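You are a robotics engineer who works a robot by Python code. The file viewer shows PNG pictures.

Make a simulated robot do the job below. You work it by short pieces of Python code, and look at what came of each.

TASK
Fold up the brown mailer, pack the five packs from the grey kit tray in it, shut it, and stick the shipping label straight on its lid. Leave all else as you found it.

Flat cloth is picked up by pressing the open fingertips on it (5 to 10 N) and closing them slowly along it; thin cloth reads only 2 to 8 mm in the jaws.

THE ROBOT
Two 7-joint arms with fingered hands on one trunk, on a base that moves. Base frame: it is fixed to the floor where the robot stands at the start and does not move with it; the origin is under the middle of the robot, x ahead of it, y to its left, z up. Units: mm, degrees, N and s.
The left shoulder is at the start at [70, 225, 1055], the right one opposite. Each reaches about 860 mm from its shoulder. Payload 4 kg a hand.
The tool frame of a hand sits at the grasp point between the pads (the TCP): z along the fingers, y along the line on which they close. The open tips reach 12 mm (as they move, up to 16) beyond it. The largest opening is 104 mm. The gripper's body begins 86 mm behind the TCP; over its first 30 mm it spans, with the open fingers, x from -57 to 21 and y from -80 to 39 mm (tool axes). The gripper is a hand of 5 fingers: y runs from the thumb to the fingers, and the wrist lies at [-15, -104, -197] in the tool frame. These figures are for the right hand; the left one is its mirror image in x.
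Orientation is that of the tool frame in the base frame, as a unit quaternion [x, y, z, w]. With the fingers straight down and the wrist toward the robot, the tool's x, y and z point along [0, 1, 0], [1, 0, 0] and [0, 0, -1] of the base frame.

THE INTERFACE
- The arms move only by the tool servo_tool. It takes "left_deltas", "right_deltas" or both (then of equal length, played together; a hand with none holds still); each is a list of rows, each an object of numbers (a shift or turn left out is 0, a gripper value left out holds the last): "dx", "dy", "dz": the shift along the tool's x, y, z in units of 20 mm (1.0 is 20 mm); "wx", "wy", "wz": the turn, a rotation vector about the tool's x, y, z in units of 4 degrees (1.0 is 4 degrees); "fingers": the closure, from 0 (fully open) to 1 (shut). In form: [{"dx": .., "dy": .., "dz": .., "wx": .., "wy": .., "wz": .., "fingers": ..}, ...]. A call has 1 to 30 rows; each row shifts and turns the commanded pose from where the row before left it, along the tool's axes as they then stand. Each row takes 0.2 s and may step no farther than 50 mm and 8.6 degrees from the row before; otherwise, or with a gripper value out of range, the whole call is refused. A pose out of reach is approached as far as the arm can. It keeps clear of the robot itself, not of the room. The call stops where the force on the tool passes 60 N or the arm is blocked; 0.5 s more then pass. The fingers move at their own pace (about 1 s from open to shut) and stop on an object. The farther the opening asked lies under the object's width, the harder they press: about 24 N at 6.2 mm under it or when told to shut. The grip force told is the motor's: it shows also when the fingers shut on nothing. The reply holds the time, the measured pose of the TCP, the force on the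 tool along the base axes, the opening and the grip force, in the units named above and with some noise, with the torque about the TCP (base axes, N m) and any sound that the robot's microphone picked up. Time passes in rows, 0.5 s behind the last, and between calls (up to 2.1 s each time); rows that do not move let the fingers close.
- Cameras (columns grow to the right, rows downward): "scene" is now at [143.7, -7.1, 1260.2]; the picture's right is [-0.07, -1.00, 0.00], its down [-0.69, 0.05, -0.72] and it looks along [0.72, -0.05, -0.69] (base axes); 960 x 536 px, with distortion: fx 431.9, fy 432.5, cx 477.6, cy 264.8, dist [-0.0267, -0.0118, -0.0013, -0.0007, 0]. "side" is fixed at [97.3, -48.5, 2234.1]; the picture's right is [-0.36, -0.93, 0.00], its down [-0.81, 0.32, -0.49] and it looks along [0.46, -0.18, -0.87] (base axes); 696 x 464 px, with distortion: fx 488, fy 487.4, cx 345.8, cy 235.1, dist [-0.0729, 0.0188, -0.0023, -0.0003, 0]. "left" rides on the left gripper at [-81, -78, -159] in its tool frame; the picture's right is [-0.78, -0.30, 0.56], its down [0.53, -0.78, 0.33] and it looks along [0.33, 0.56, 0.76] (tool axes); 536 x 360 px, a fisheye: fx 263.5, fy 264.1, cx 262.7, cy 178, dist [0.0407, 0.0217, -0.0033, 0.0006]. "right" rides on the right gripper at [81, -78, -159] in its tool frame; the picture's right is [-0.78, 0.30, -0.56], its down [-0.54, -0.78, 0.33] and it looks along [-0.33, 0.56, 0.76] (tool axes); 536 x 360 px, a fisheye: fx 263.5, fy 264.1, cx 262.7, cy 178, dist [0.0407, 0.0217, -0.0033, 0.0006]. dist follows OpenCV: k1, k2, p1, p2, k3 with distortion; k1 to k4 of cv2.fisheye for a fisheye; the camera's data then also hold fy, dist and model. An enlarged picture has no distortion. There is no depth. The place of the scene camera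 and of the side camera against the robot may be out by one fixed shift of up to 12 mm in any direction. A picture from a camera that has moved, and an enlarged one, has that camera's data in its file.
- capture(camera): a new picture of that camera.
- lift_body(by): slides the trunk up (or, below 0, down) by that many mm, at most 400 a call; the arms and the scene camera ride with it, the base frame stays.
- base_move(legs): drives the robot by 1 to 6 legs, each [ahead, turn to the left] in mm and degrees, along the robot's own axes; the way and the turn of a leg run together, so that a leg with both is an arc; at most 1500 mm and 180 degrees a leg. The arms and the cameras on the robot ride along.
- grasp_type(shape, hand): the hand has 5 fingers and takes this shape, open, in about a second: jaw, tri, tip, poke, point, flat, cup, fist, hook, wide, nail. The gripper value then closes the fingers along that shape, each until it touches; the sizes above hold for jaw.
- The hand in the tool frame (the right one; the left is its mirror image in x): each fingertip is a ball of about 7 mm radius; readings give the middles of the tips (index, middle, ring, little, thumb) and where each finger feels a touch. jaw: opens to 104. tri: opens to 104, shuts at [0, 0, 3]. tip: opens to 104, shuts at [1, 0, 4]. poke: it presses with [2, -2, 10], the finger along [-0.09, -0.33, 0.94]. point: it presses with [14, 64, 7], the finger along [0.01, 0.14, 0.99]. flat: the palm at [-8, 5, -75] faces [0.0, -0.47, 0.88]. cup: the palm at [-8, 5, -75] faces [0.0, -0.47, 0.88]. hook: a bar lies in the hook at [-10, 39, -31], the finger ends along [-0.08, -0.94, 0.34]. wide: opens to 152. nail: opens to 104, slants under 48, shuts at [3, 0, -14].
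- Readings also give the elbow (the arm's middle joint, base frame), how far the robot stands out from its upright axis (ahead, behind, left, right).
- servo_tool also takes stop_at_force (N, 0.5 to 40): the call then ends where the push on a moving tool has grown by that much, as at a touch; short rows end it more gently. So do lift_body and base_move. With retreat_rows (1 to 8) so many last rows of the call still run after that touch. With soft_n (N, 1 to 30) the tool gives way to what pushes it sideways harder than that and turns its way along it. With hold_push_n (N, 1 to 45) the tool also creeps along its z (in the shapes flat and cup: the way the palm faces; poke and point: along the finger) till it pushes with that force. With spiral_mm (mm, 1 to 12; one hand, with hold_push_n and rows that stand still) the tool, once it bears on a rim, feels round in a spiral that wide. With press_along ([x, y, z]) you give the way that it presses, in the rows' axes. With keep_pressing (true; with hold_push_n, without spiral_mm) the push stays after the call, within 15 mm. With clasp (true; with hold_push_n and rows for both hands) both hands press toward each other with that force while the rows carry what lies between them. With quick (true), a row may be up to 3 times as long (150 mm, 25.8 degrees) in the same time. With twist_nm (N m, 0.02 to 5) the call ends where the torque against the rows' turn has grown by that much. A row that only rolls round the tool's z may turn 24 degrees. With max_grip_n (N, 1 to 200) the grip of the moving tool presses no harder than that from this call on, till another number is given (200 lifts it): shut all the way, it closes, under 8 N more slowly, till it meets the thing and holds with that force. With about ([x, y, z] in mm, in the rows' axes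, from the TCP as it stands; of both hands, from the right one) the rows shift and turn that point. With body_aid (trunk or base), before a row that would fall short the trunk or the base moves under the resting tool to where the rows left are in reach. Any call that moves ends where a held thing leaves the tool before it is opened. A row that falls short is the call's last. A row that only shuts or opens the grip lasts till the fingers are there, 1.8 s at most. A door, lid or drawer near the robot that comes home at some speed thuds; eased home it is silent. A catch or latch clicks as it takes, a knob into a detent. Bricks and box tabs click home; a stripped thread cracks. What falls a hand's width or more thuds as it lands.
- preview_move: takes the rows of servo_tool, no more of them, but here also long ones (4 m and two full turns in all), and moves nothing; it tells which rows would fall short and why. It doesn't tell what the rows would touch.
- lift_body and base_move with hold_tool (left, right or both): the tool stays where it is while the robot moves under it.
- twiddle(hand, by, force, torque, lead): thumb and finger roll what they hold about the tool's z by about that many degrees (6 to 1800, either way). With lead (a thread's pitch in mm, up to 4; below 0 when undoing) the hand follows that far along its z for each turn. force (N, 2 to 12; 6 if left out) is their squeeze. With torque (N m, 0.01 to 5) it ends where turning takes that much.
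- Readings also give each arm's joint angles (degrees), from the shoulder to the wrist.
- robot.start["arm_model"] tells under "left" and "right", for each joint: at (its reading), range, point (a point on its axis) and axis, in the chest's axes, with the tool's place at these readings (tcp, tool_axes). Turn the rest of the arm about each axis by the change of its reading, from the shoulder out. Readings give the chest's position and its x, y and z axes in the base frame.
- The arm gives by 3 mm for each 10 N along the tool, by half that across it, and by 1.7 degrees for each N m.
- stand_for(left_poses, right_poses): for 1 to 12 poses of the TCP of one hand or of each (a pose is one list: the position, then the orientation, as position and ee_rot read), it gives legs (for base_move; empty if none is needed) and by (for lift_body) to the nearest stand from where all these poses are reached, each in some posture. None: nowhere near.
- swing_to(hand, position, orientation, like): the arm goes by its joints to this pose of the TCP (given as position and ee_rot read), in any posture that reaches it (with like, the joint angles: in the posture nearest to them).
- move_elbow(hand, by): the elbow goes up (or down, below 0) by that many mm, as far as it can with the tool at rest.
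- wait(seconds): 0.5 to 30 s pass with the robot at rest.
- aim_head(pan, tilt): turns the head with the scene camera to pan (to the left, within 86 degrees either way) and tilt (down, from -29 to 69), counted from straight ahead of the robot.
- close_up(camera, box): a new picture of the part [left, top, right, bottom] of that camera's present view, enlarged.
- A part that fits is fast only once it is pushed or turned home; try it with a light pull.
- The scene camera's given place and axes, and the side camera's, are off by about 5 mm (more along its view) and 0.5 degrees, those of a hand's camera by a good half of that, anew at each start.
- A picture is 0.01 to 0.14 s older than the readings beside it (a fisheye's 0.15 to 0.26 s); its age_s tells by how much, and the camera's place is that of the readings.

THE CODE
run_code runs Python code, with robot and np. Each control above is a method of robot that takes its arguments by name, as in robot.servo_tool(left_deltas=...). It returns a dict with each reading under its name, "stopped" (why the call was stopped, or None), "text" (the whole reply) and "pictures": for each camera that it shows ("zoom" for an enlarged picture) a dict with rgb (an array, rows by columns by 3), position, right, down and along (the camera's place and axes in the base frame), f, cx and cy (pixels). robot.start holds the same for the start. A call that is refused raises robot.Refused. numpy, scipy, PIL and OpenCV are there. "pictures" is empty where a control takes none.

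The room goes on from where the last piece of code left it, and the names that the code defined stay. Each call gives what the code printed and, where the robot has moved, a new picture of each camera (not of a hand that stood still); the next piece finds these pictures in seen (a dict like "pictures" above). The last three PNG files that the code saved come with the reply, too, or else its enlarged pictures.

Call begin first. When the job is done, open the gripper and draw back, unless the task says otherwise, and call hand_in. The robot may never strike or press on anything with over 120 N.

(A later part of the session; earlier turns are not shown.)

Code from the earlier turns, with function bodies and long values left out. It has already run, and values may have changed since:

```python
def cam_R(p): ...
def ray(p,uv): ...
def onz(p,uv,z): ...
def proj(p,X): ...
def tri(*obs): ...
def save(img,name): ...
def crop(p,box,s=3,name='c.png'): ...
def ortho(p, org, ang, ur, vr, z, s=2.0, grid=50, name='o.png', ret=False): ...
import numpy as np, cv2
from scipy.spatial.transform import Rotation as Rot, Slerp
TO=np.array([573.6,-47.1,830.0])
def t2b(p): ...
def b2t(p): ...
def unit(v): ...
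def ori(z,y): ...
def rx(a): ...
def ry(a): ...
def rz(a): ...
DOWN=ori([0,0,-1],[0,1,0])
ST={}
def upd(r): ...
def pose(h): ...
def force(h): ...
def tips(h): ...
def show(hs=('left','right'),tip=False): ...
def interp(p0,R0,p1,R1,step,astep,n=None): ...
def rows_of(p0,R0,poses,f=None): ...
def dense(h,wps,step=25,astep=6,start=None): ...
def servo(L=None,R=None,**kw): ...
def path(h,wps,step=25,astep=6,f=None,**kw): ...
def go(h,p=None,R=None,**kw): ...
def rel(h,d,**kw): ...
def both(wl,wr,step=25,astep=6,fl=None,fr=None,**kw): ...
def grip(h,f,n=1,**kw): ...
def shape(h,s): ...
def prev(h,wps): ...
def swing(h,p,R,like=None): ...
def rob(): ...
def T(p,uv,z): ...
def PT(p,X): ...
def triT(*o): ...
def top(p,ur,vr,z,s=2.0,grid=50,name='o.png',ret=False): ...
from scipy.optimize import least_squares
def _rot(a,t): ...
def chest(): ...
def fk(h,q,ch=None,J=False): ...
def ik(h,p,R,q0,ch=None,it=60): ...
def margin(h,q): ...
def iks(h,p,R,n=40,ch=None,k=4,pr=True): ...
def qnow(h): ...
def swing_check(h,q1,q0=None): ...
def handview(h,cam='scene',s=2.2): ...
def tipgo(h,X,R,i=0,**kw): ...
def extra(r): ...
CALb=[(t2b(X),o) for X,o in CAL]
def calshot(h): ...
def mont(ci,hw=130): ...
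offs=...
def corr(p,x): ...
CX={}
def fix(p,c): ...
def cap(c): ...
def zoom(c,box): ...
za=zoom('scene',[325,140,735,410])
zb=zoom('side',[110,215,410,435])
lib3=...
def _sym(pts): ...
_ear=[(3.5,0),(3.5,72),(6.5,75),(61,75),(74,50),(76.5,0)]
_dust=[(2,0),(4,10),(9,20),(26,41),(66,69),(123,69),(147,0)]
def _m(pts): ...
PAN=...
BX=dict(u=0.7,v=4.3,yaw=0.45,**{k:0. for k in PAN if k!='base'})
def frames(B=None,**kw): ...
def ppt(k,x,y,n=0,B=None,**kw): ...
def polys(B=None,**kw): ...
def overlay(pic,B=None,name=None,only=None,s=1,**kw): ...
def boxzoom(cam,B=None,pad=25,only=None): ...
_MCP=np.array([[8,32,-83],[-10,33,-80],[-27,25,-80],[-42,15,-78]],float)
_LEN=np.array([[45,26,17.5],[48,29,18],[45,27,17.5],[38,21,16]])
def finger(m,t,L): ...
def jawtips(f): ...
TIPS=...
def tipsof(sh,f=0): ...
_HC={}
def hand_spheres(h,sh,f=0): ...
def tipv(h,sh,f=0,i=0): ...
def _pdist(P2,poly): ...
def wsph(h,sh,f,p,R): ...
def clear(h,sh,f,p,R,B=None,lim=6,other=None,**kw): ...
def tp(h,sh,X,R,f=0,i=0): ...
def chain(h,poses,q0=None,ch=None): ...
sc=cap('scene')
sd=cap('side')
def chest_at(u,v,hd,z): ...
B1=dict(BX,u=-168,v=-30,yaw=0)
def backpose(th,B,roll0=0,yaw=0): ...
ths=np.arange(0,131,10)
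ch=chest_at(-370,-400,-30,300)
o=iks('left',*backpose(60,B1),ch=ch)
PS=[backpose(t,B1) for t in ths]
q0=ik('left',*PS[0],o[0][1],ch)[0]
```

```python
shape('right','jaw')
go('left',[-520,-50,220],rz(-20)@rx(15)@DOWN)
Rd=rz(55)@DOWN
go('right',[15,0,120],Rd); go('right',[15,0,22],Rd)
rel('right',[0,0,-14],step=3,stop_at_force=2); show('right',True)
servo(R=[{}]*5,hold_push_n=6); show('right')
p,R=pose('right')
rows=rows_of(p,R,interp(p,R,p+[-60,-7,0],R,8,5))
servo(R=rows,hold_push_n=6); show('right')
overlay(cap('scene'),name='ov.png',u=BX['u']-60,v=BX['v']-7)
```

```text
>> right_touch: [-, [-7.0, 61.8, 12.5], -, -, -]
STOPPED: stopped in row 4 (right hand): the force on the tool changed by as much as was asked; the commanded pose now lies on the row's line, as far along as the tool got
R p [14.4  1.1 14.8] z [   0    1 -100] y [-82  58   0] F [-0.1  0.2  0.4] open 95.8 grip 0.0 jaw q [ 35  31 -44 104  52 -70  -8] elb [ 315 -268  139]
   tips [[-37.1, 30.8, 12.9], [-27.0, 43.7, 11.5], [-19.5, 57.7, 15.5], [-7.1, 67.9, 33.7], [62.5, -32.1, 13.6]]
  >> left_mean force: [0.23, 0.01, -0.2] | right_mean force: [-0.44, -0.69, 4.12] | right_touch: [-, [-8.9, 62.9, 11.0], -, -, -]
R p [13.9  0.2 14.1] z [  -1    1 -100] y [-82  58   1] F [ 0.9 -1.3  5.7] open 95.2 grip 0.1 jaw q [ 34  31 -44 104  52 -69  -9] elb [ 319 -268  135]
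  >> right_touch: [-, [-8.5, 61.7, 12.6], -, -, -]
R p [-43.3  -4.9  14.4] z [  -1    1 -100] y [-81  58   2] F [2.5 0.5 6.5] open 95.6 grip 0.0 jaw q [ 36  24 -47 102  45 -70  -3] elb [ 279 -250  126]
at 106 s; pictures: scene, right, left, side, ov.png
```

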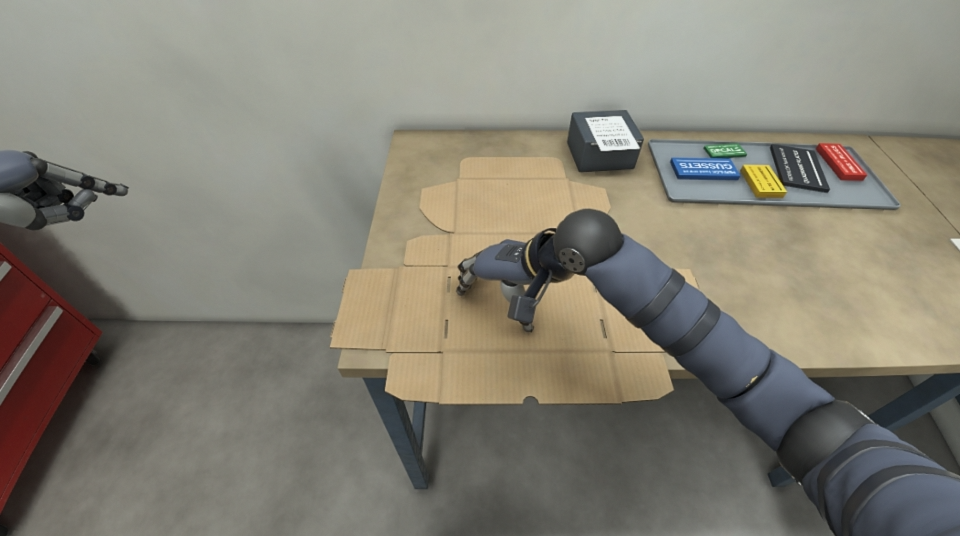

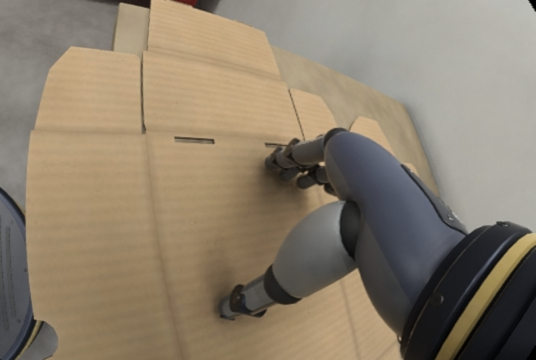

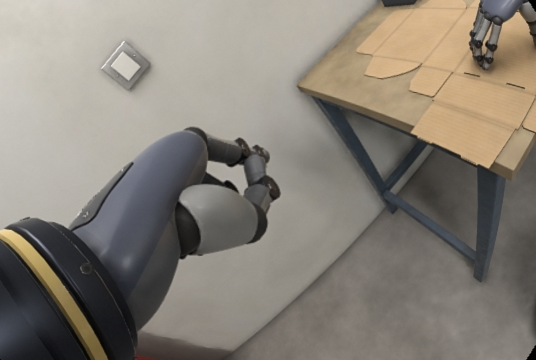

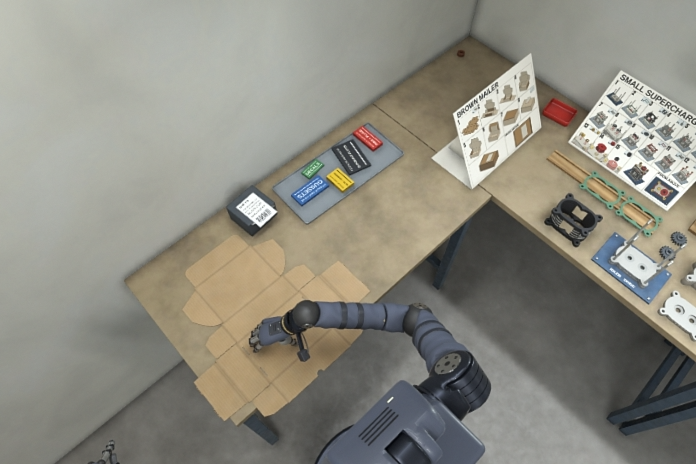

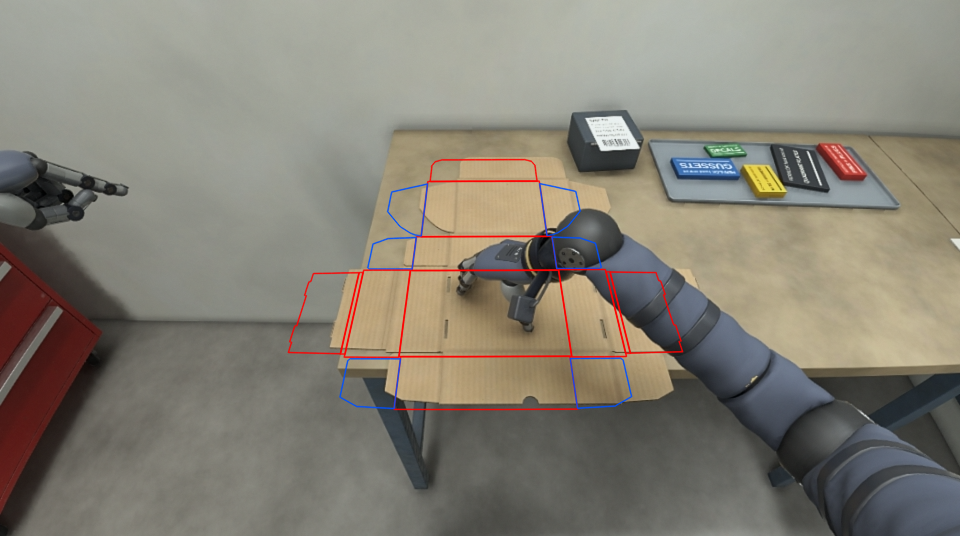

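```python
rel('right',[0,0,60]); shape('right','flat'); print(ST['right_fingertips'])
Rf=rz(45)@rx(12)@ry(-6)@DOWN
t=np.array(ST['right_fingertips'])@Rf.T; print(t)
```

```text
[[10.8, 92.2, -19.4], [-11.6, 101.7, -15.4], [-32.0, 90.6, -17.2], [-52.9, 70.3, -30.3], [46.8, 53.3, -45.7]]
[[-70.1  52.1  36.9]
 [-60.9  74.9  37.3]
 [-38.4  80.9  38.8]
 [ -8.4  78.3  49.5]
 [-67.2  -5.4  50.8]]
at 110 s; pictures: scene, right, side
```

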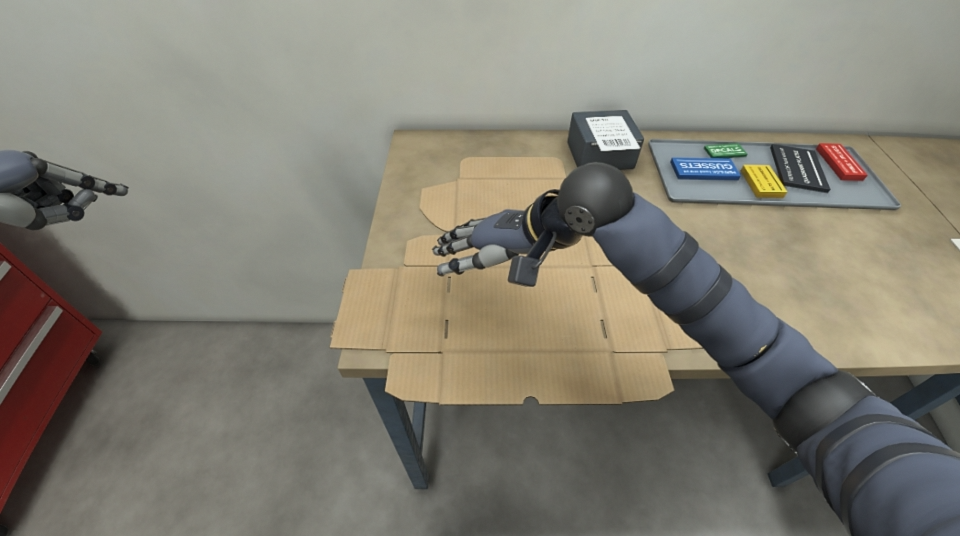

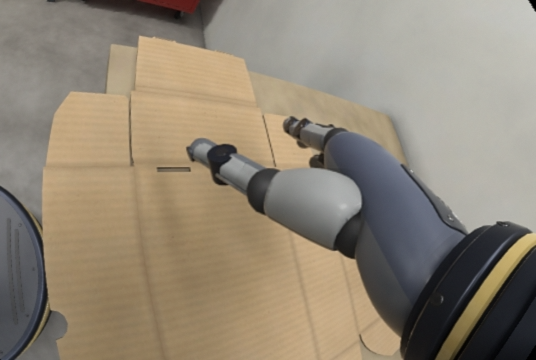

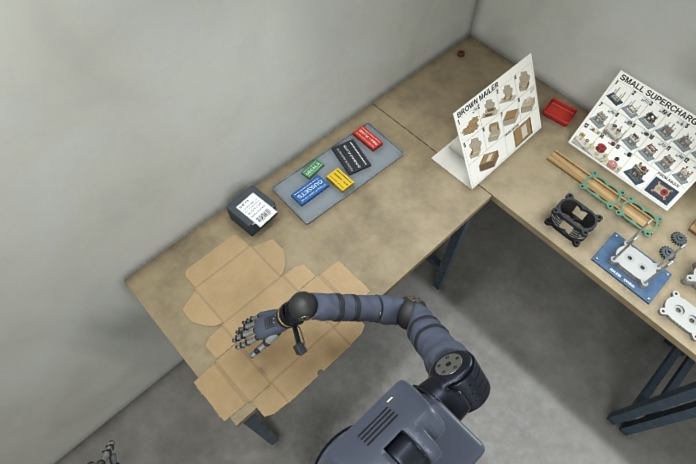

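```python
def wait(s=0.5): r=upd(robot.wait(seconds=s)); extra(r); return r
wait(); t=np.array(ST['right_fingertips']); print(t.tolist()); TIPS['flat']=t.copy(); _HC.clear()
for pit,rol in[(12,-6),(16,-8),(20,-8),(20,-10),(24,-6),(24,-8)]:
    R=rx(pit)@ry(rol)@DOWN; p=tp('right','flat',[0,0,9],R,i=1); print(pit,rol,(p+t@R.T)[:,2],clear('right','flat',0,p,R,lim=12))
```

```text
>> left_mean force: [0.21, 0.35, 0.19] | right_mean force: [-0.19, -0.06, -0.34]
[[12.0, 92.3, -19.7], [-11.7, 106.5, -20.4], [-33.3, 99.1, -24.2], [-54.1, 72.9, -31.4], [39.7, 56.0, -46.1]]
12 -6 [ 2.9  9.  13.4 17.1 18.2] {'base': ('indextip', -6.1), 'table': ('indextip', -4.1)}
16 -8 [ 1.2  9.  13.5 15.9 12.7] {'base': ('indextip', -7.8), 'front': ('thumb3', 7.8), 'table': ('indextip', -5.8)}
20 -8 [ 0.4  9.  12.8 13.3  8.9] {'base': ('indextip', -7.4), 'front': ('thumb3', 2.9), 'table': ('indextip', -6.6)}
20 -10 [-0.4  9.  13.5 14.6  7.1] {'base': ('indextip', -6.6), 'front': ('thumb2', 1.3), 'table': ('indextip', -7.0)}
24 -6 [ 0.3  9.  11.5  9.4  6.9] {'base': ('indextip', -7.3), 'front': ('thumb2', -0.5), 'table': ('indextip', -6.7)}
24 -8 [-0.4  9.  12.2 10.7  5.2] {'base': ('indextip', -6.6), 'front': ('thumb2', -2.4), 'table': ('indextip', -7.0)}
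at 110 s; pictures: scene, side
```

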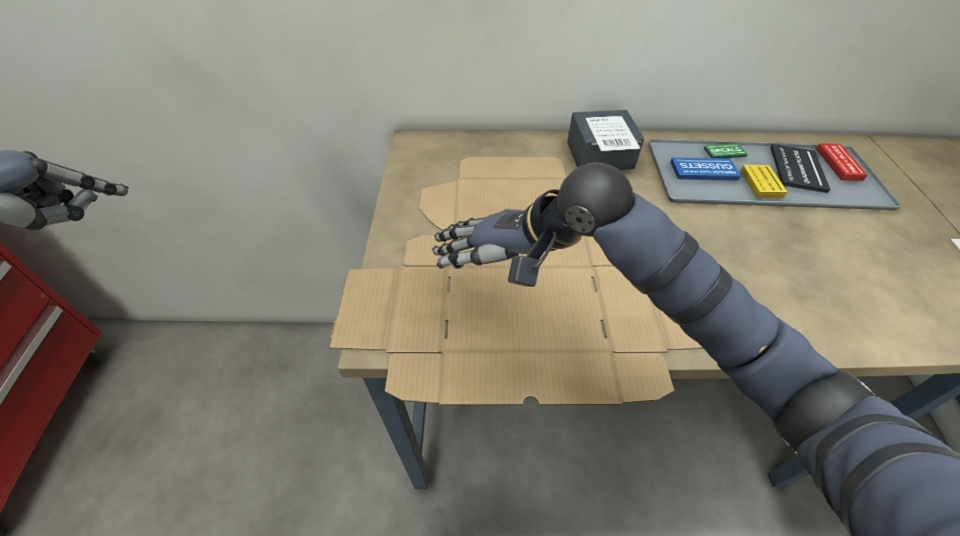

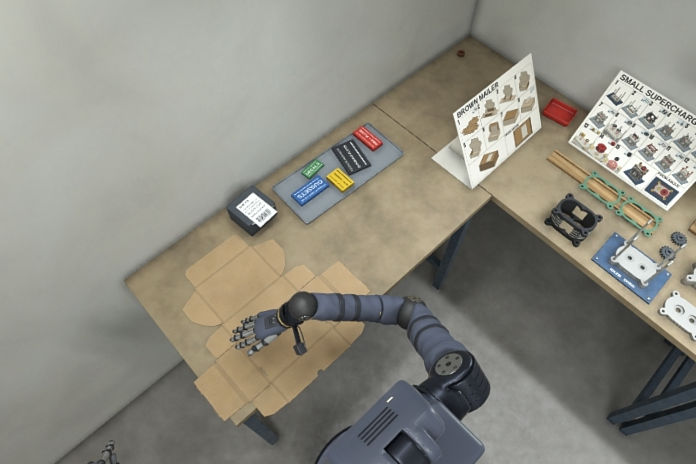

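```python
FLAT={'right':rx(16)@ry(5)@DOWN,'left':rx(16)@ry(-5)@DOWN}
Rf=rz(45)@FLAT['right']
p=tp('right','flat',[-15,35,25],Rf,i=1); print(clear('right','flat',0,p-[0,0,14],Rf,lim=15))
go('right',p+[0,0,30],Rf); go('right',p,Rf)
rel('right',[0,0,-20],step=3,stop_at_force=3); show('right',True)
servo(R=[{}]*6,hold_push_n=8,press_along=(pose('right')[1].T@[0,0,-1]).tolist()); show('right',True)
def slide(h,d,yaw=0,N=8,step=8,c=None):
    p,R=pose(h); c=tips(h)[:4].mean(0) if c is None else np.array(c,float)
    n=int(max(np.ceil(np.linalg.norm(d)/step),np.ceil(abs(yaw)/2.5)))
    P=[(c+np.array([d[0],d[1],0])*i/n+rz(yaw*i/n)@(p-c),rz(yaw*i/n)@R) for i in range(1,n+1)]
    return servo(**{h[0].upper():rows_of(p,R,P)},hold_push_n=N,press_along=(R.T@[0,0,-1]).tolist())
slide('right',[-60,-5]); show('right',True)
overlay(cap('scene'),name='ov.png',u=BX['u']-60,v=BX['v']-5)
```

```text
{'base': ('indextip', -0.6), 'table': ('indextip', 1.4)}
  >> right_touch: [-, [-11.6, 105.0, -13.6], -, -, -]
STOPPED: stopped in row 7 (right hand): the force on the tool changed by as much as was asked; the commanded pose now lies on the row's line, as far along as the tool got
R p [ 42.6 -44.1 -38.9] z [-26  14 -95] y [-68  68  29] F [0.6 0.5 1.3] open 0.0 grip 0.1 flat q [ 11  41 -36 110  52 -40 -10] elb [ 364 -376  116]
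   tips [[-23.9, 8.1, 11.3], [-17.3, 34.2, 9.4], [6.1, 42.4, 10.6], [38.5, 40.7, 10.6], [-10.0, -41.7, 25.8]]
  >> left_mean force: [-0.34, 0.14, 0.1] | right_mean force: [0.2, -0.13, 4.02] | right_touch: [-, [-10.7, 106.0, -15.4], [-33.8, 97.9, -21.2], -, -]
R p [ 41.3 -41.9 -42.4] z [-27  15 -95] y [-67  68  30] F [-0.1  0.6  6.2] open 0.0 grip 0.1 flat q [ 11  40 -36 109  52 -39 -11] elb [ 365 -377  114]
   tips [[-25.6, 11.1, 11.9], [-18.3, 34.2, 8.2], [3.5, 43.4, 8.9], [38.2, 43.6, 9.5], [-10.8, -40.0, 22.8]]
  >> right_touch: [-, [-11.3, 105.1, -15.1], [-33.3, 96.4, -19.3], -, -]
R p [-16.3 -46.4 -41.3] z [-28  16 -95] y [-67  68  31] F [2.5 1.4 7.5] open 0.0 grip 0.1 flat q [ 11  31 -38 110  40 -43  -4] elb [ 319 -374   86]
   tips [[-82.4, 6.6, 13.8], [-74.7, 29.4, 9.8], [-52.5, 39.7, 9.4], [-18.4, 38.7, 11.3], [-68.0, -44.7, 24.2]]
at 119 s; pictures: scene, right, side, ov.png
```

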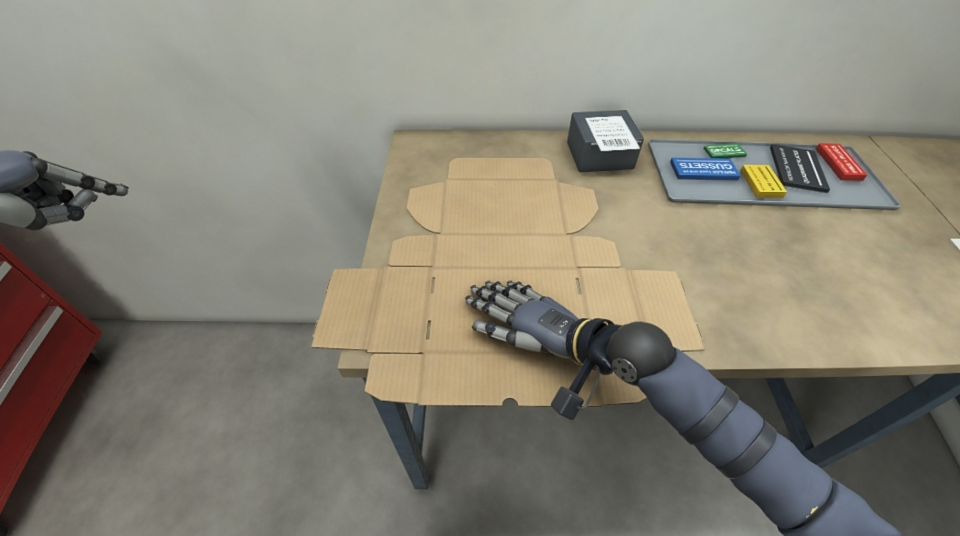

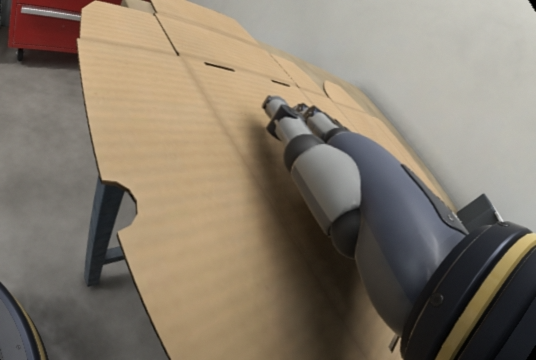

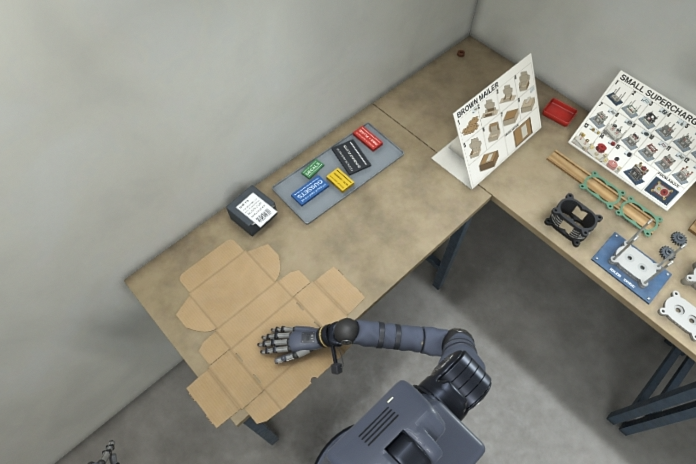

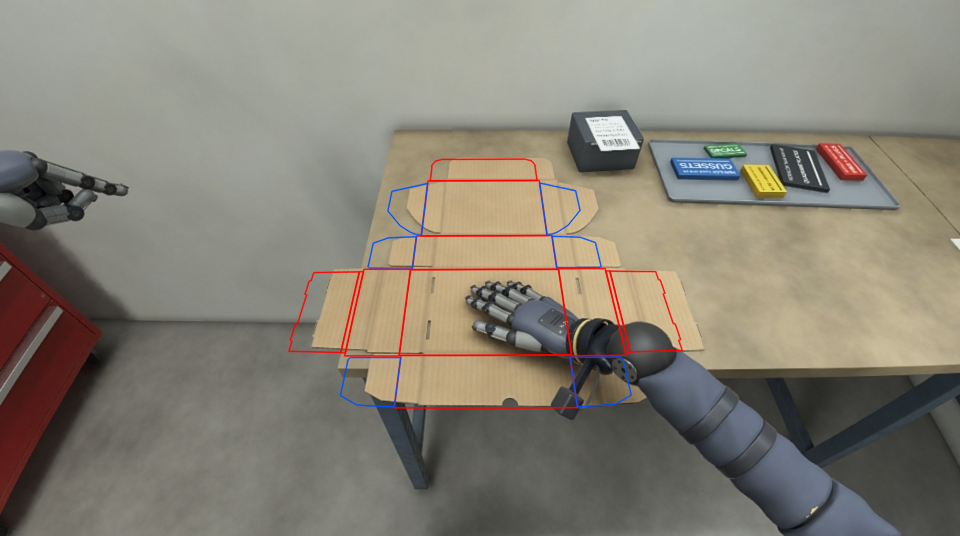

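```python
def fit(obs,free,B=None,upd_=True):
    B=dict(B or BX)
    def res(x):
        b=dict(B,**dict(zip(free,x))); out=[]
        for pic,k,xy,uv in obs:
            X=ppt(k,xy[0],xy[1],xy[2] if len(xy)>2 else 0,b); mm=((t2b(X)-pic['position'])@pic['along'])/pic['f']
            out+=list((PT(pic,X)-uv)*mm)
        return np.array(out)
    s=least_squares(res,[B[k] for k in free]); d={k:round(float(v),1) for k,v in zip(free,s.x)}
    print('fit',d,'res',s.fun)
    if upd_: BX.update(d)
    return d
SLOT={'LB':(-117.5,42,1),'LF':(-117.5,-42,1),'RB':(117.5,42,1),'RF':(117.5,-42,1)}
rel('right',[0,0,50]); rel('right',[100,-120,60]); shape('right','jaw')
sc=cap('scene')
fit([(sc,'base',SLOT['LB'],(433,285)),(sc,'base',SLOT['LF'],(429,329.5)),(sc,'base',SLOT['RB'],(578,286))],['u','v','yaw'])
Rg=rz(30)@rx(90)@DOWN
iks('right',[20,-132,1],Rg); iks('right',[-130,-132,1],Rg)
print(clear('right','jaw',0.6,[20,-132,1],Rg,lim=20))
prev('right',[([80,-220,100],rz(30)@rx(45)@DOWN),([60,-200,1],Rg),([20,-132,1],Rg),([-130,-132,1],Rg)])
overlay(boxzoom('scene'),name='ov.png')
```

```text
fit {'u': -25.3, 'v': 2.1, 'yaw': -0.1} res [-0.1  0.  -0.7  0.2  0.8 -0.4]
  margin 47 [-15  24 -36  86  16  67  -6] elbow [ 281 -508   66] wrist [ 132 -295 -103]
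  margin 45 [-16  22 -33  86  13  66  -3] elbow [ 272 -516   65] wrist [ 132 -295 -103]
  margin 43 [-17  20 -31  86  10  66  -1] elbow [ 265 -521   63] wrist [ 132 -295 -103]
  margin 40 [ -1  34 -61  86  39  75 -22] elbow [ 331 -441   85] wrist [ 132 -295 -103]
  margin 35 [ -2  12 -59  77  29  66 -27] elbow [ 213 -445   41] wrist [ -18 -296 -103]
  margin 35 [ 17  18 -88  77  57  80 -42] elbow [ 240 -352   60] wrist [ -18 -295 -103]
  margin 33 [  19   18  -93   77 -119  -82  136] elbow [ 239 -339   64] wrist [ -18 -295 -103]
  margin 32 [ -7   9 -50  77  18  64 -21] elbow [ 194 -472   39] wrist [ -18 -295 -103]
{'front': ('palm', 14.1), 'eFR': ('palm', 15.2), 'table': ('thumbtip', 19.5)}
right hand would fall short: row 1, 2 (row 1: joint 4 at its end (1 is at the shoulder); short by 60.0 mm and 30.0 degrees; another posture of the arm reaches the last pose; with body_aid the robot looks for a place from which the rows are in reach)
right fingertips at the last pose, as now bent (base frame): [[399.0, 30.0, 879.0], [413.0, 21.0, 880.0], [424.0, 7.0, 880.0], [425.0, -18.0, 877.0], [400.0, 28.0, 761.0]]
at 123 s; pictures: scene, right, side, ov.png
```

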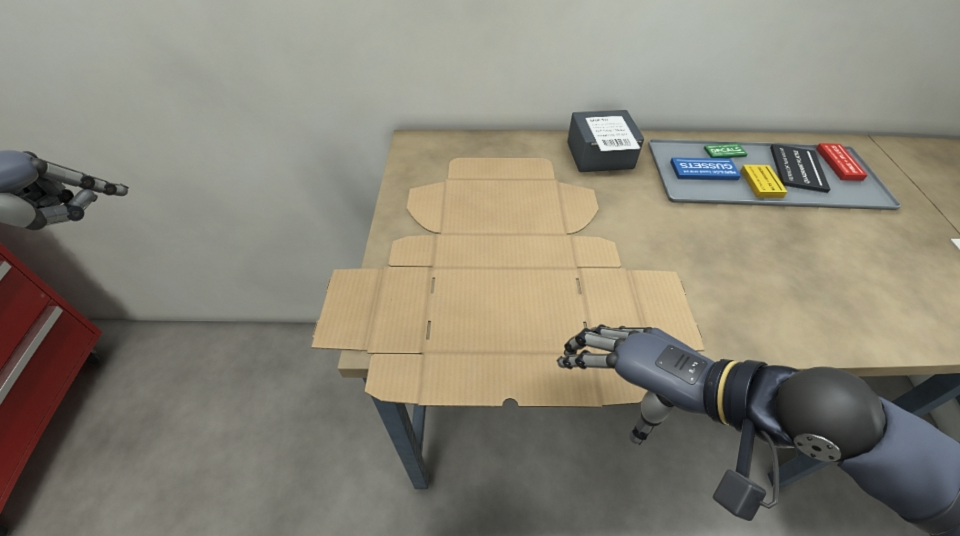

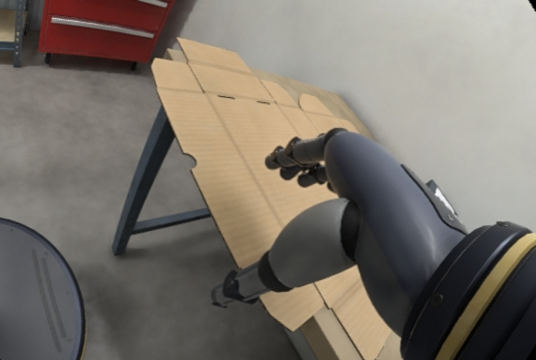

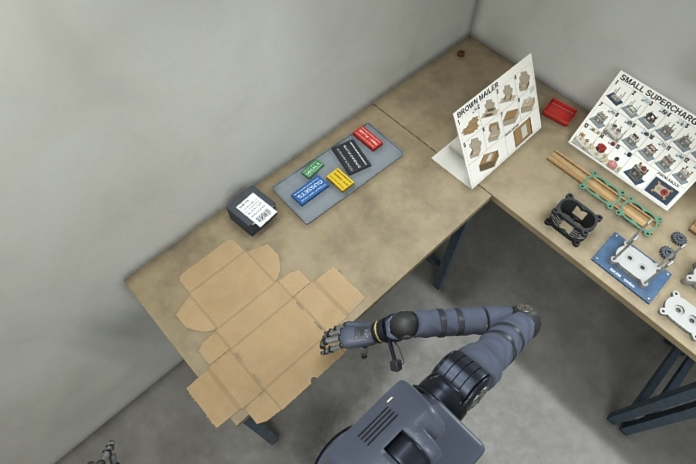

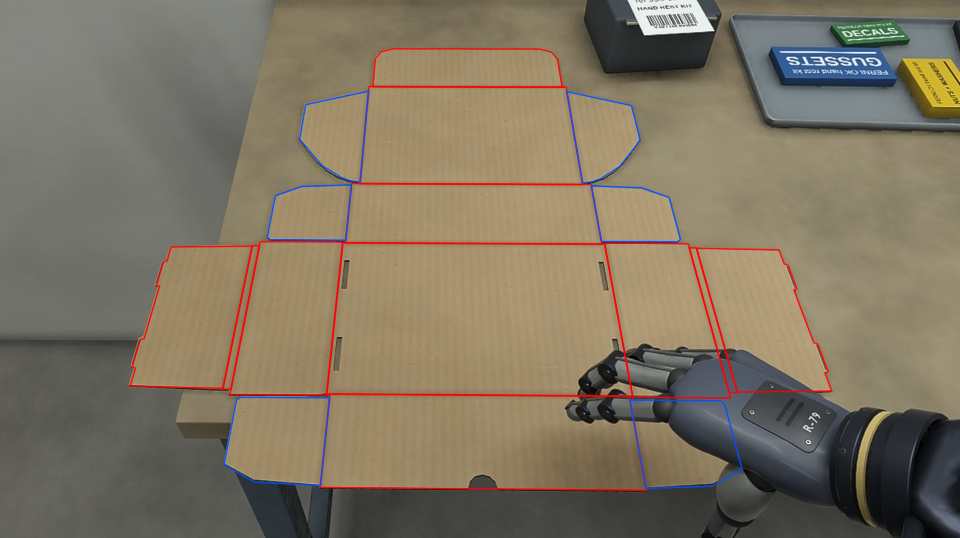

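```python
def check(h,wps,sh=None,f=0,B=None,lim=4,start=None,other=None,kin=True,**kw):
    sh=sh or ST[h+'_shape']; P=dense(h,wps,10,5,start); worst={}
    for i,(p,R) in enumerate(P):
        for k,(n,d) in clear(h,sh,f,p,R,B,lim,other,**kw).items():
            if k not in worst or d<worst[k][1]: worst[k]=(n,d,i)
    s=''
    if kin:
        c=chain(h,P); s='ik err %.0f margin %.0f'%(max(x[0] for x in c),min(x[1] for x in c))
    print('check',h,len(P),worst,s); return worst
def pv(h,wps):
    rows=rows_of(*pose(h),dense(h,wps,120,25)); t=robot.preview_move(**{h+'_deltas':rows[:30]})['text'].split('\n')[0]; print('  preview:',t); return t.startswith('every')
W=[([70,-195,20],rz(55)@rx(45)@DOWN),([50,-195,1],rz(40)@rx(90)@DOWN),([20,-134,1],Rg)]
w=check('right',W,lim=10); ok=pv('right',W+[([-130,-132,1],Rg)])
if ok and all(v[1]>3 for v in w.values()):
    path('right',W); show('right',True)
```

```text
check right 23 {} ik err 0 margin 3
  preview: every row is in reach
R p [  18.5 -135.8    1.5] z [-50  87   0] y [  0   1 100] F [0.9 0.1 0. ] open 100.8 grip 0.1 jaw q [-10  30 -48  87  28  70 -14] elb [ 309 -480   76]
   tips [[11.8, -137.1, 60.1], [27.3, -126.6, 60.6], [42.8, -121.1, 61.6], [65.8, -131.0, 58.0], [17.2, -134.3, -57.4]]
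at 126 s; pictures: scene, right, side
```

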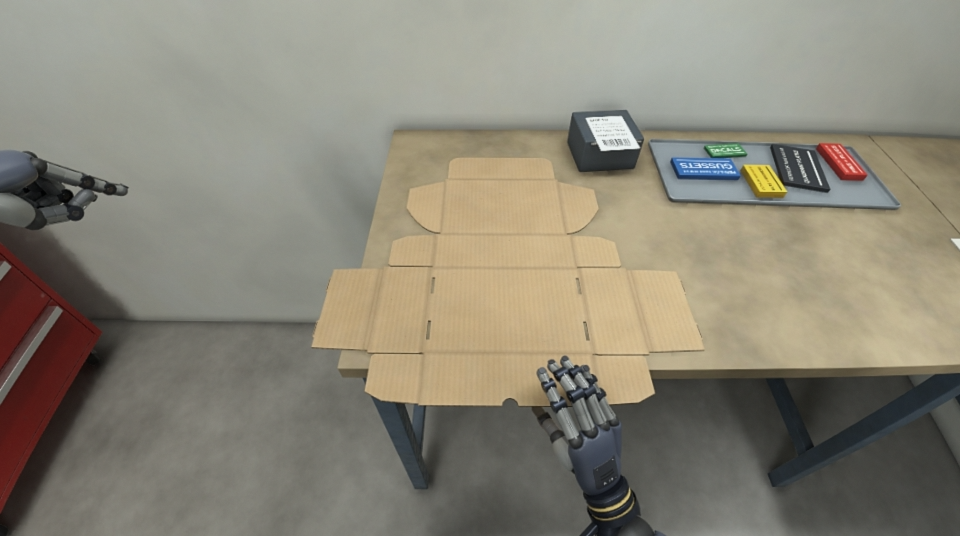

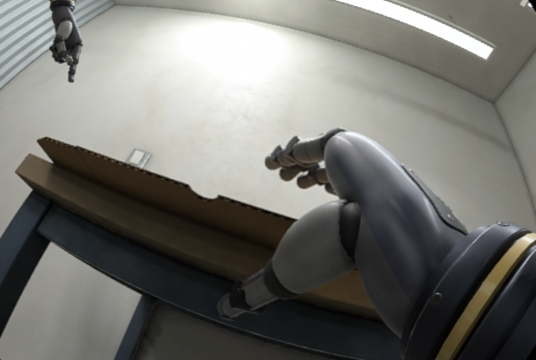

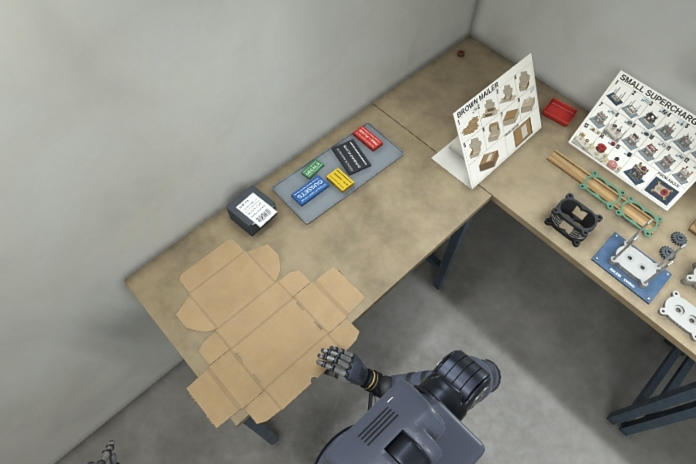

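```python
rel('right',[0,3,0])
servo(R=[{'fingers':f} for f in (0.3,0.55,0.7,0.8,0.88,0.94,1.0)]+[{}]*3); show('right',True)
rel('right',[-60,0,0],step=6); show('right')
overlay(boxzoom('scene',pad=60),name='ov.png',u=BX['u']-60)
```

```text
>> left_mean force: [0.03, -0.08, 0.03] | right_mean force: [-0.07, -0.01, 0.2] | right_touch: [[8.1, 3.7, 2.7], [-11.3, 4.9, 2.8], [-28.5, 4.2, 0.6], [-42.0, 4.3, -12.2], [1.0, 0.9, -0.6]]
R p [  19.4 -133.     0.4] z [-50  86   0] y [  0   0 100] F [-0.1  0.4  0.5] open 5.6 grip 24.0 jaw q [ -9  30 -48  87  28  70 -14] elb [ 312 -477   76]
   tips [[11.1, -134.1, 8.8], [27.4, -124.8, 9.9], [43.8, -118.6, 9.4], [62.2, -122.3, 9.7], [17.6, -133.8, -3.7]]
  >> right_touch: [[6.8, 4.2, 3.8], [-9.1, 3.6, 2.2], [-27.2, 3.4, -0.3], [-42.8, 3.5, -11.9], [1.4, -0.4, 0.9]]
R p [ -42.2 -133.5    1. ] z [-50  87   0] y [  0   0 100] F [ 1.9 -0.4  2.2] open 5.5 grip 23.7 jaw q [ -8  22 -50  85  25  67 -19] elb [ 268 -473   52]
at 135 s; pictures: scene, right, side, ov.png
```

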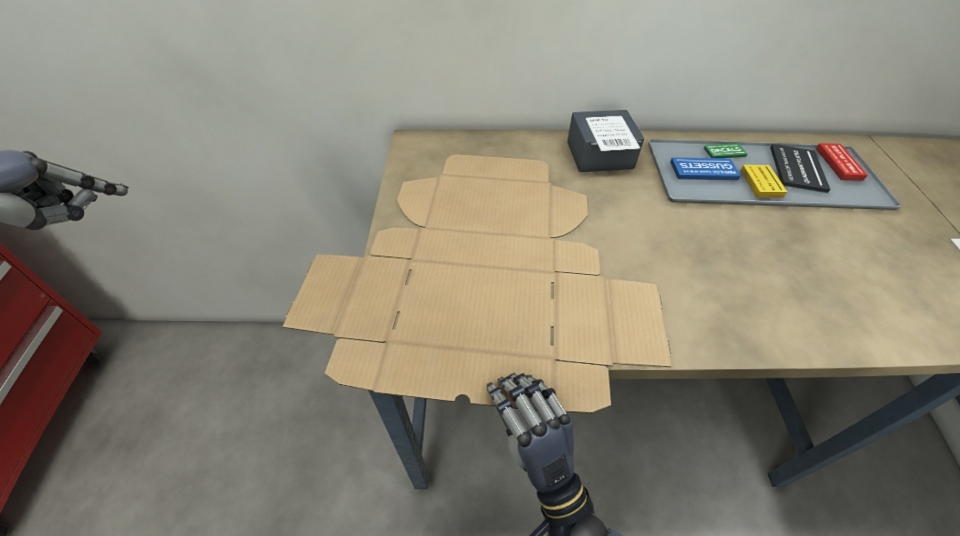

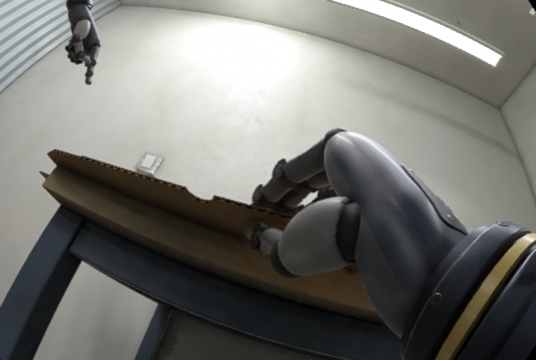

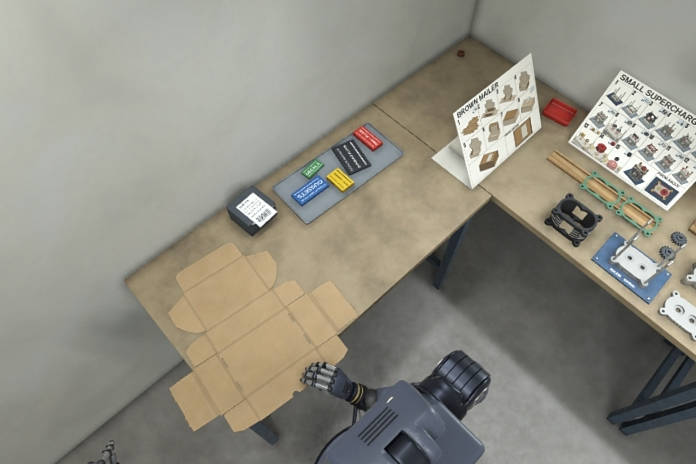

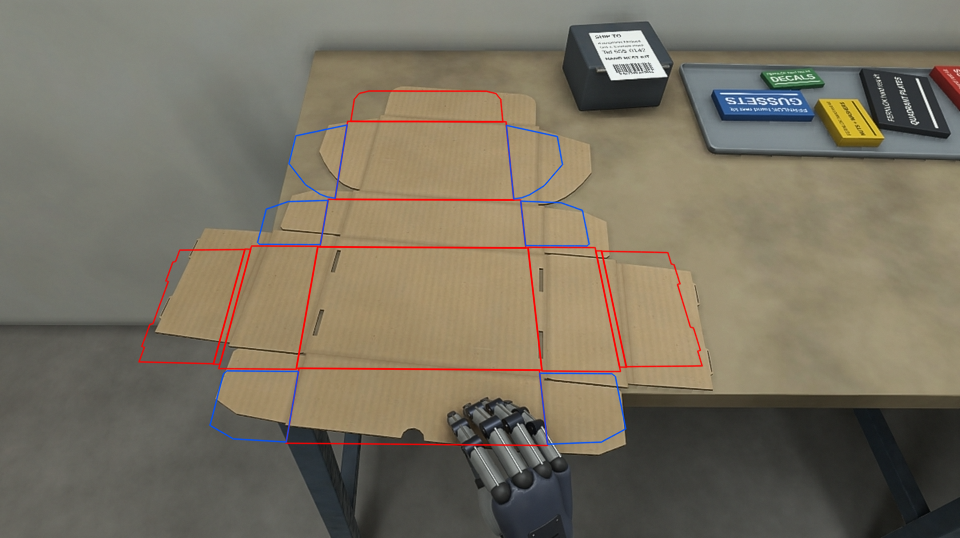

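```python
rel('right',[0,0,3]); p,R=pose('right')
W=[(p,rz(30)@R)]; pv('right',W)
path('right',W,astep=1.5); show('right')
```

```text
>> right_touch: [[6.8, 4.3, 2.5], [-9.2, 2.7, 1.8], [-26.9, 2.2, 0.0], [-42.4, 3.3, -12.7], [0.6, 0.0, 1.6]]
  preview: every row is in reach
  >> right_touch: [[7.3, 2.9, 2.1], [-10.0, 3.0, 2.2], [-27.5, 1.9, -0.1], [-42.5, 1.7, -13.1], [2.5, -0.7, 1.4]]
R p [ -39.9 -131.4    2.5] z [-86  50   0] y [  0   0 100] F [0.9 0.3 0.3] open 4.7 grip 24.0 jaw q [  9  32 -62  79  18  71  10] elb [ 321 -390   84]
at 140 s; pictures: scene, right, side
```

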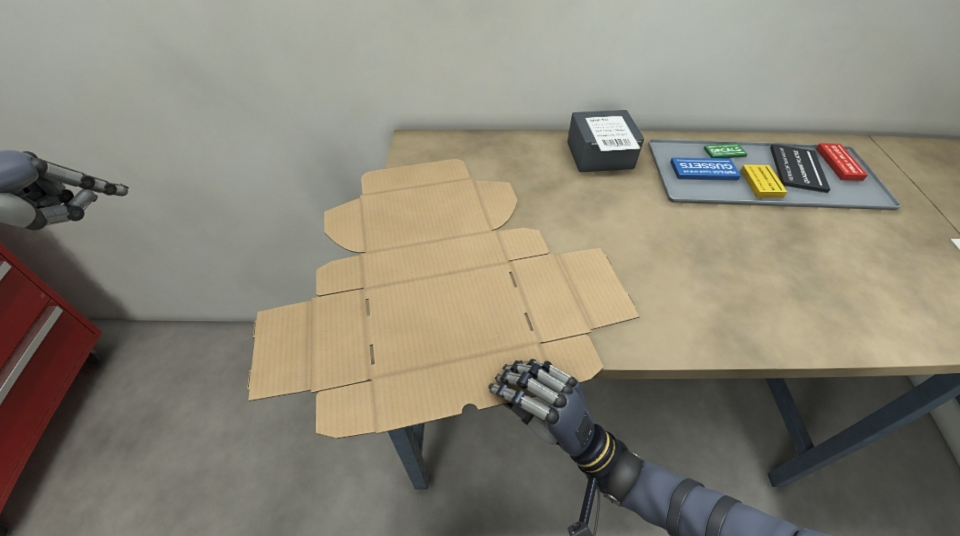

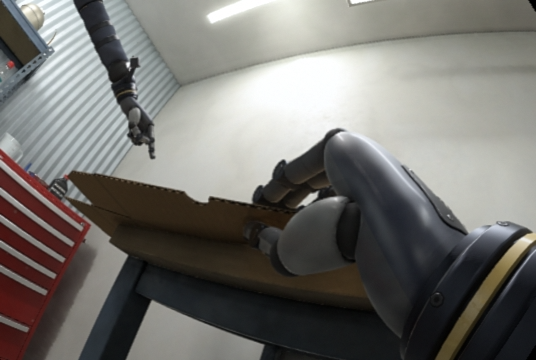

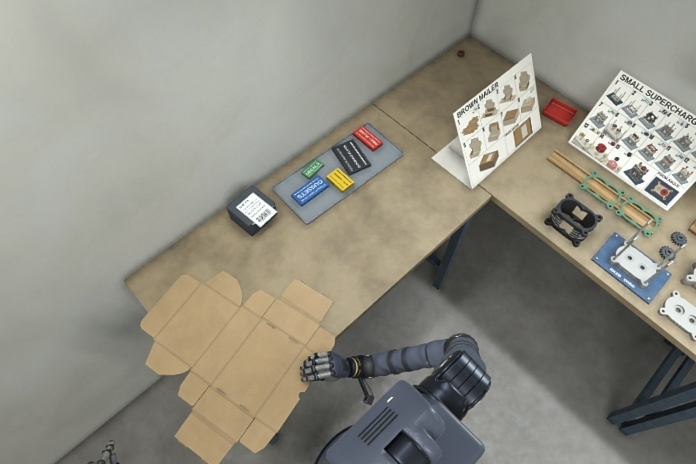

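```python
sc=cap('scene')
def slots(sc,**kw): return [(sc,'base',SLOT[k],v) for k,v in kw.items()]
fit(slots(sc,LB=(367,307),LF=(372,354),RB=(513,279),RF=(529,321)),['u','v','yaw'])
print(ppt('back',-106,62),ppt('back',-121,62),ppt('back',-121,0),'com',ppt('base',0,85))
```

```text
fit {'u': -117.0, 'v': -11.6, 'yaw': 14.1} res [ 1.1  0.1  0.1  0.  -0.4 -0.1 -0.7  0.3]
[-254.4  100.3    1. ] [-268.9   96.6    1. ] [-253.8   36.5    1. ] com [-137.7   70.8    1. ]
at 140 s; pictures: none, as the robot has not moved
```

```python
p,R=pose('right')
W=[(p+[-8,0,0],rz(14)@R)]; pv('right',W)
path('right',W,astep=1.0); show('right')
zs=zoom('scene',[320,260,560,395])
```

```text
preview: every row is in reach
  >> right_touch: [[7.1, 3.6, 2.4], [-10.6, 3.0, 1.9], [-26.4, 1.8, 0.3], [-42.4, 1.9, -13.0], [2.2, 0.1, 1.0]]
R p [ -47.3 -132.2    3.9] z [-96  28   0] y [  0  -1 100] F [ 1.   0.7 -0.3] open 4.7 grip 24.2 jaw q [ 17  31 -67  72  12  77  23] elb [ 314 -349   90]
at 143 s; pictures: scene, right, side, 177_zoom.png
```

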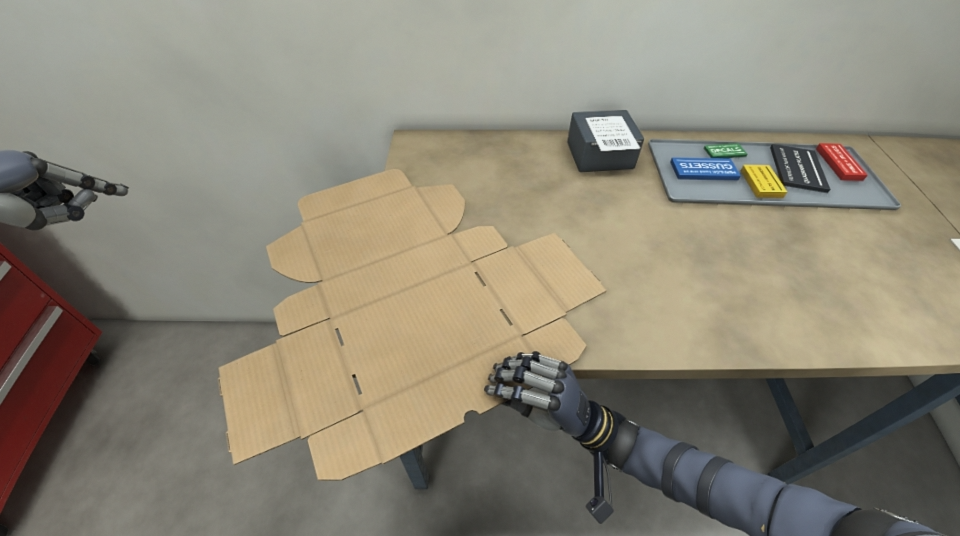

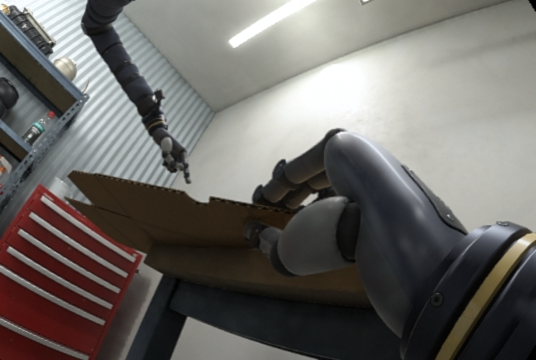

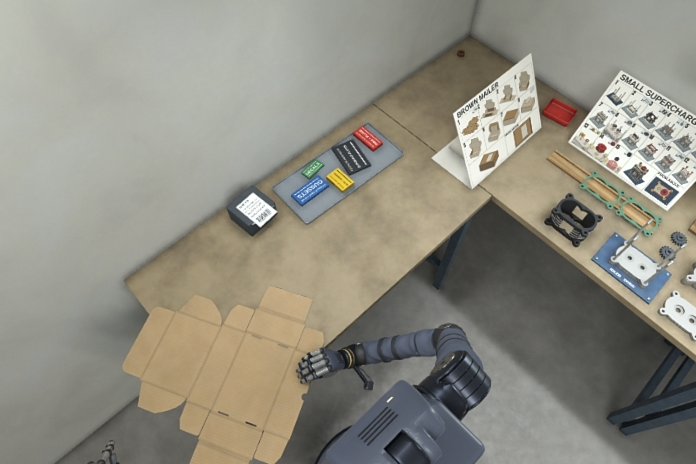

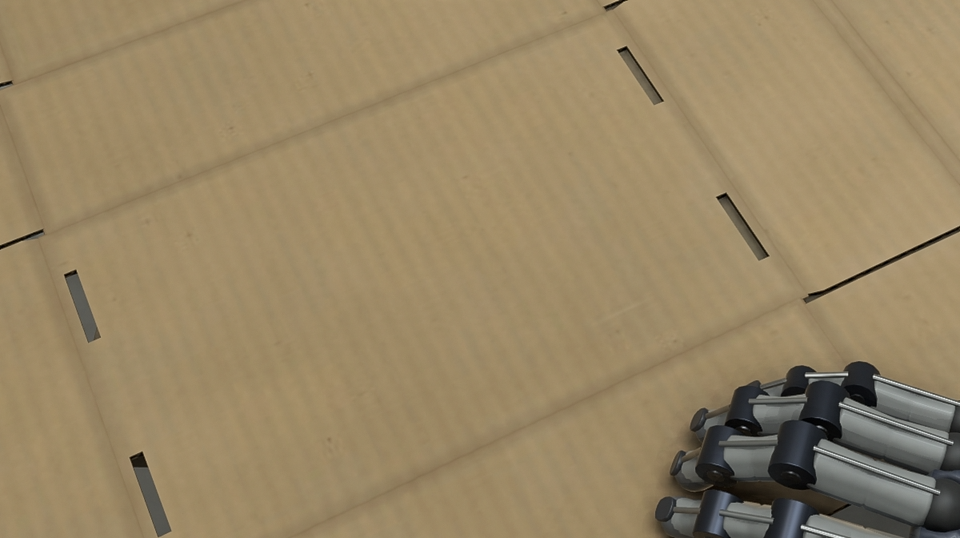

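```python
fit(slots(zs,LB=(82,305),LF=(151,493),RB=(640,75),RF=(742,226)),['u','v','yaw'])
print(ppt('back',-106,62),'com',ppt('base',0,85))
def backpose(th,B=None,x=-104,y=62,off=-8.5):
    B=B or BX
    X=ppt('back',x,y,off,B,back=th)
    roll=np.interp(th,[0,60,130],[-10,10,60])
    R=rz(B['yaw']+np.interp(th,[0,60,130],[0,-10,-22]))@rx(roll)@rz(-90)@rx(np.interp(th,[0,60,130],[82,68,58]))@DOWN
    return tp('left','point',X,R),R
Rhold=rz(BX['yaw']+15)@FLAT['right']
phold=tp('right','flat',ppt('base',-15,10,8),Rhold,i=1)
print('hold',phold,clear('right','flat',0,phold,Rhold,back=130,lim=25)); 
ths=np.arange(0,131,10); PS=[backpose(t) for t in ths]
for dz in(0,-60):
    ch=(chest()[0]+[0,0,dz],chest()[1]); print('dz',dz)
    iks('right',phold,Rhold,ch=ch,k=2)
    o=iks('left',*PS[0],ch=ch,k=2)
    if o:
      for t,(p,R),c in list(zip(ths,PS,chain('left',PS,o[0][1],ch)))[::2]:
        print(t,p,clear('left','point',0,p,R,back=t),'e%.0f m%.0f'%c[:2],np.round(c[2]),np.round(c[3]),np.round(c[4]))
```

```text
fit {'u': -150.2, 'v': -34.9, 'yaw': 28.1} res [ 0.1  0.1 -0.3  0.1  0.2 -0.2  0.1 -0.1]
[-310.6   40.4    1. ] com [-190.2   40.1    1. ]
hold [-111.6 -113.2  -38.9] {'base': ('indextip', -2.6), 'front': ('thumb3', 19.3), 'table': ('indextip', -0.6)}
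dz 0
  margin 28 [  64   30 -112  116   -4  -47   87] elbow [ 307 -183  230] wrist [  17 -204  120]
  margin 28 [ 39  33 -84 116   4 -47  56] elbow [ 321 -262  145] wrist [  17 -204  120]
  no IK
dz -60
  margin 20 [  71   31 -110  124    5  -51   84] elbow [ 314 -170  207] wrist [  17 -204  120]
  margin 20 [ 35  32 -72 124  14 -57  44] elbow [ 316 -273   73] wrist [  17 -204  120]
  margin 16 [ 34  26 -48  18   5  98  57] elbow [-422 -266   63] wrist [-502  -57 -153]
  margin 16 [ 32  22 -20  18 -21  98  61] elbow [-411 -270   55] wrist [-502  -57 -153]
0 [-316.1   40.2  -75.7] {'back': ('indextip', 0.5), 'eBL': ('index2', 2.1)} e0 m16 [ 34.  26. -48.  18.   5.  98.  57.] [-422. -266.   63.] [-502.  -57. -153.]
20 [-324.    44.8  -52.5] {'back': ('indextip', 0.5), 'eBL': ('index2', 1.3)} e0 m20 [ 36.  32. -50.  27.   1.  95.  55.] [-452. -268.   80.] [-524.  -35. -112.]
40 [-327.6   43.6  -29.5] {'back': ('indextip', 0.5), 'eBL': ('index2', 1.3)} e0 m24 [ 37.  38. -52.  37.  -2.  91.  53.] [-482. -276.   98.] [-538.  -20.  -70.]
60 [-327.2   37.1   -9.2] {'back': ('indextip', 0.5), 'eBL': ('index2', 2.0)} e0 m29 [ 37.  44. -53.  47.  -6.  86.  51.] [-508. -286.  116.] [-544.  -14.  -29.]
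80 [-323.5   34.1   10. ] {'back': ('indextip', 0.5), 'eBL': ('index2', 3.1)} e0 m29 [ 39.  47. -52.  52. -11.  86.  42.] [-521. -288.  130.] [-544.   -4.    5.]
100 [-316.5   26.8   25.1] {'back': ('indextip', 0.5), 'eBL': ('index2', 4.1)} e0 m30 [ 39.  50. -51.  60. -15.  85.  32.] [-534. -297.  140.] [-538.   -5.   34.]
120 [-307.8   16.6   34.6] {'back': ('indextip', 0.5), 'eBL': ('index2', 4.4)} e0 m33 [ 37.  53. -49.  67. -19.  82.  20.] [-544. -309.  145.] [-529.  -13.   53.]
at 143 s; pictures: none, as the robot has not moved
```

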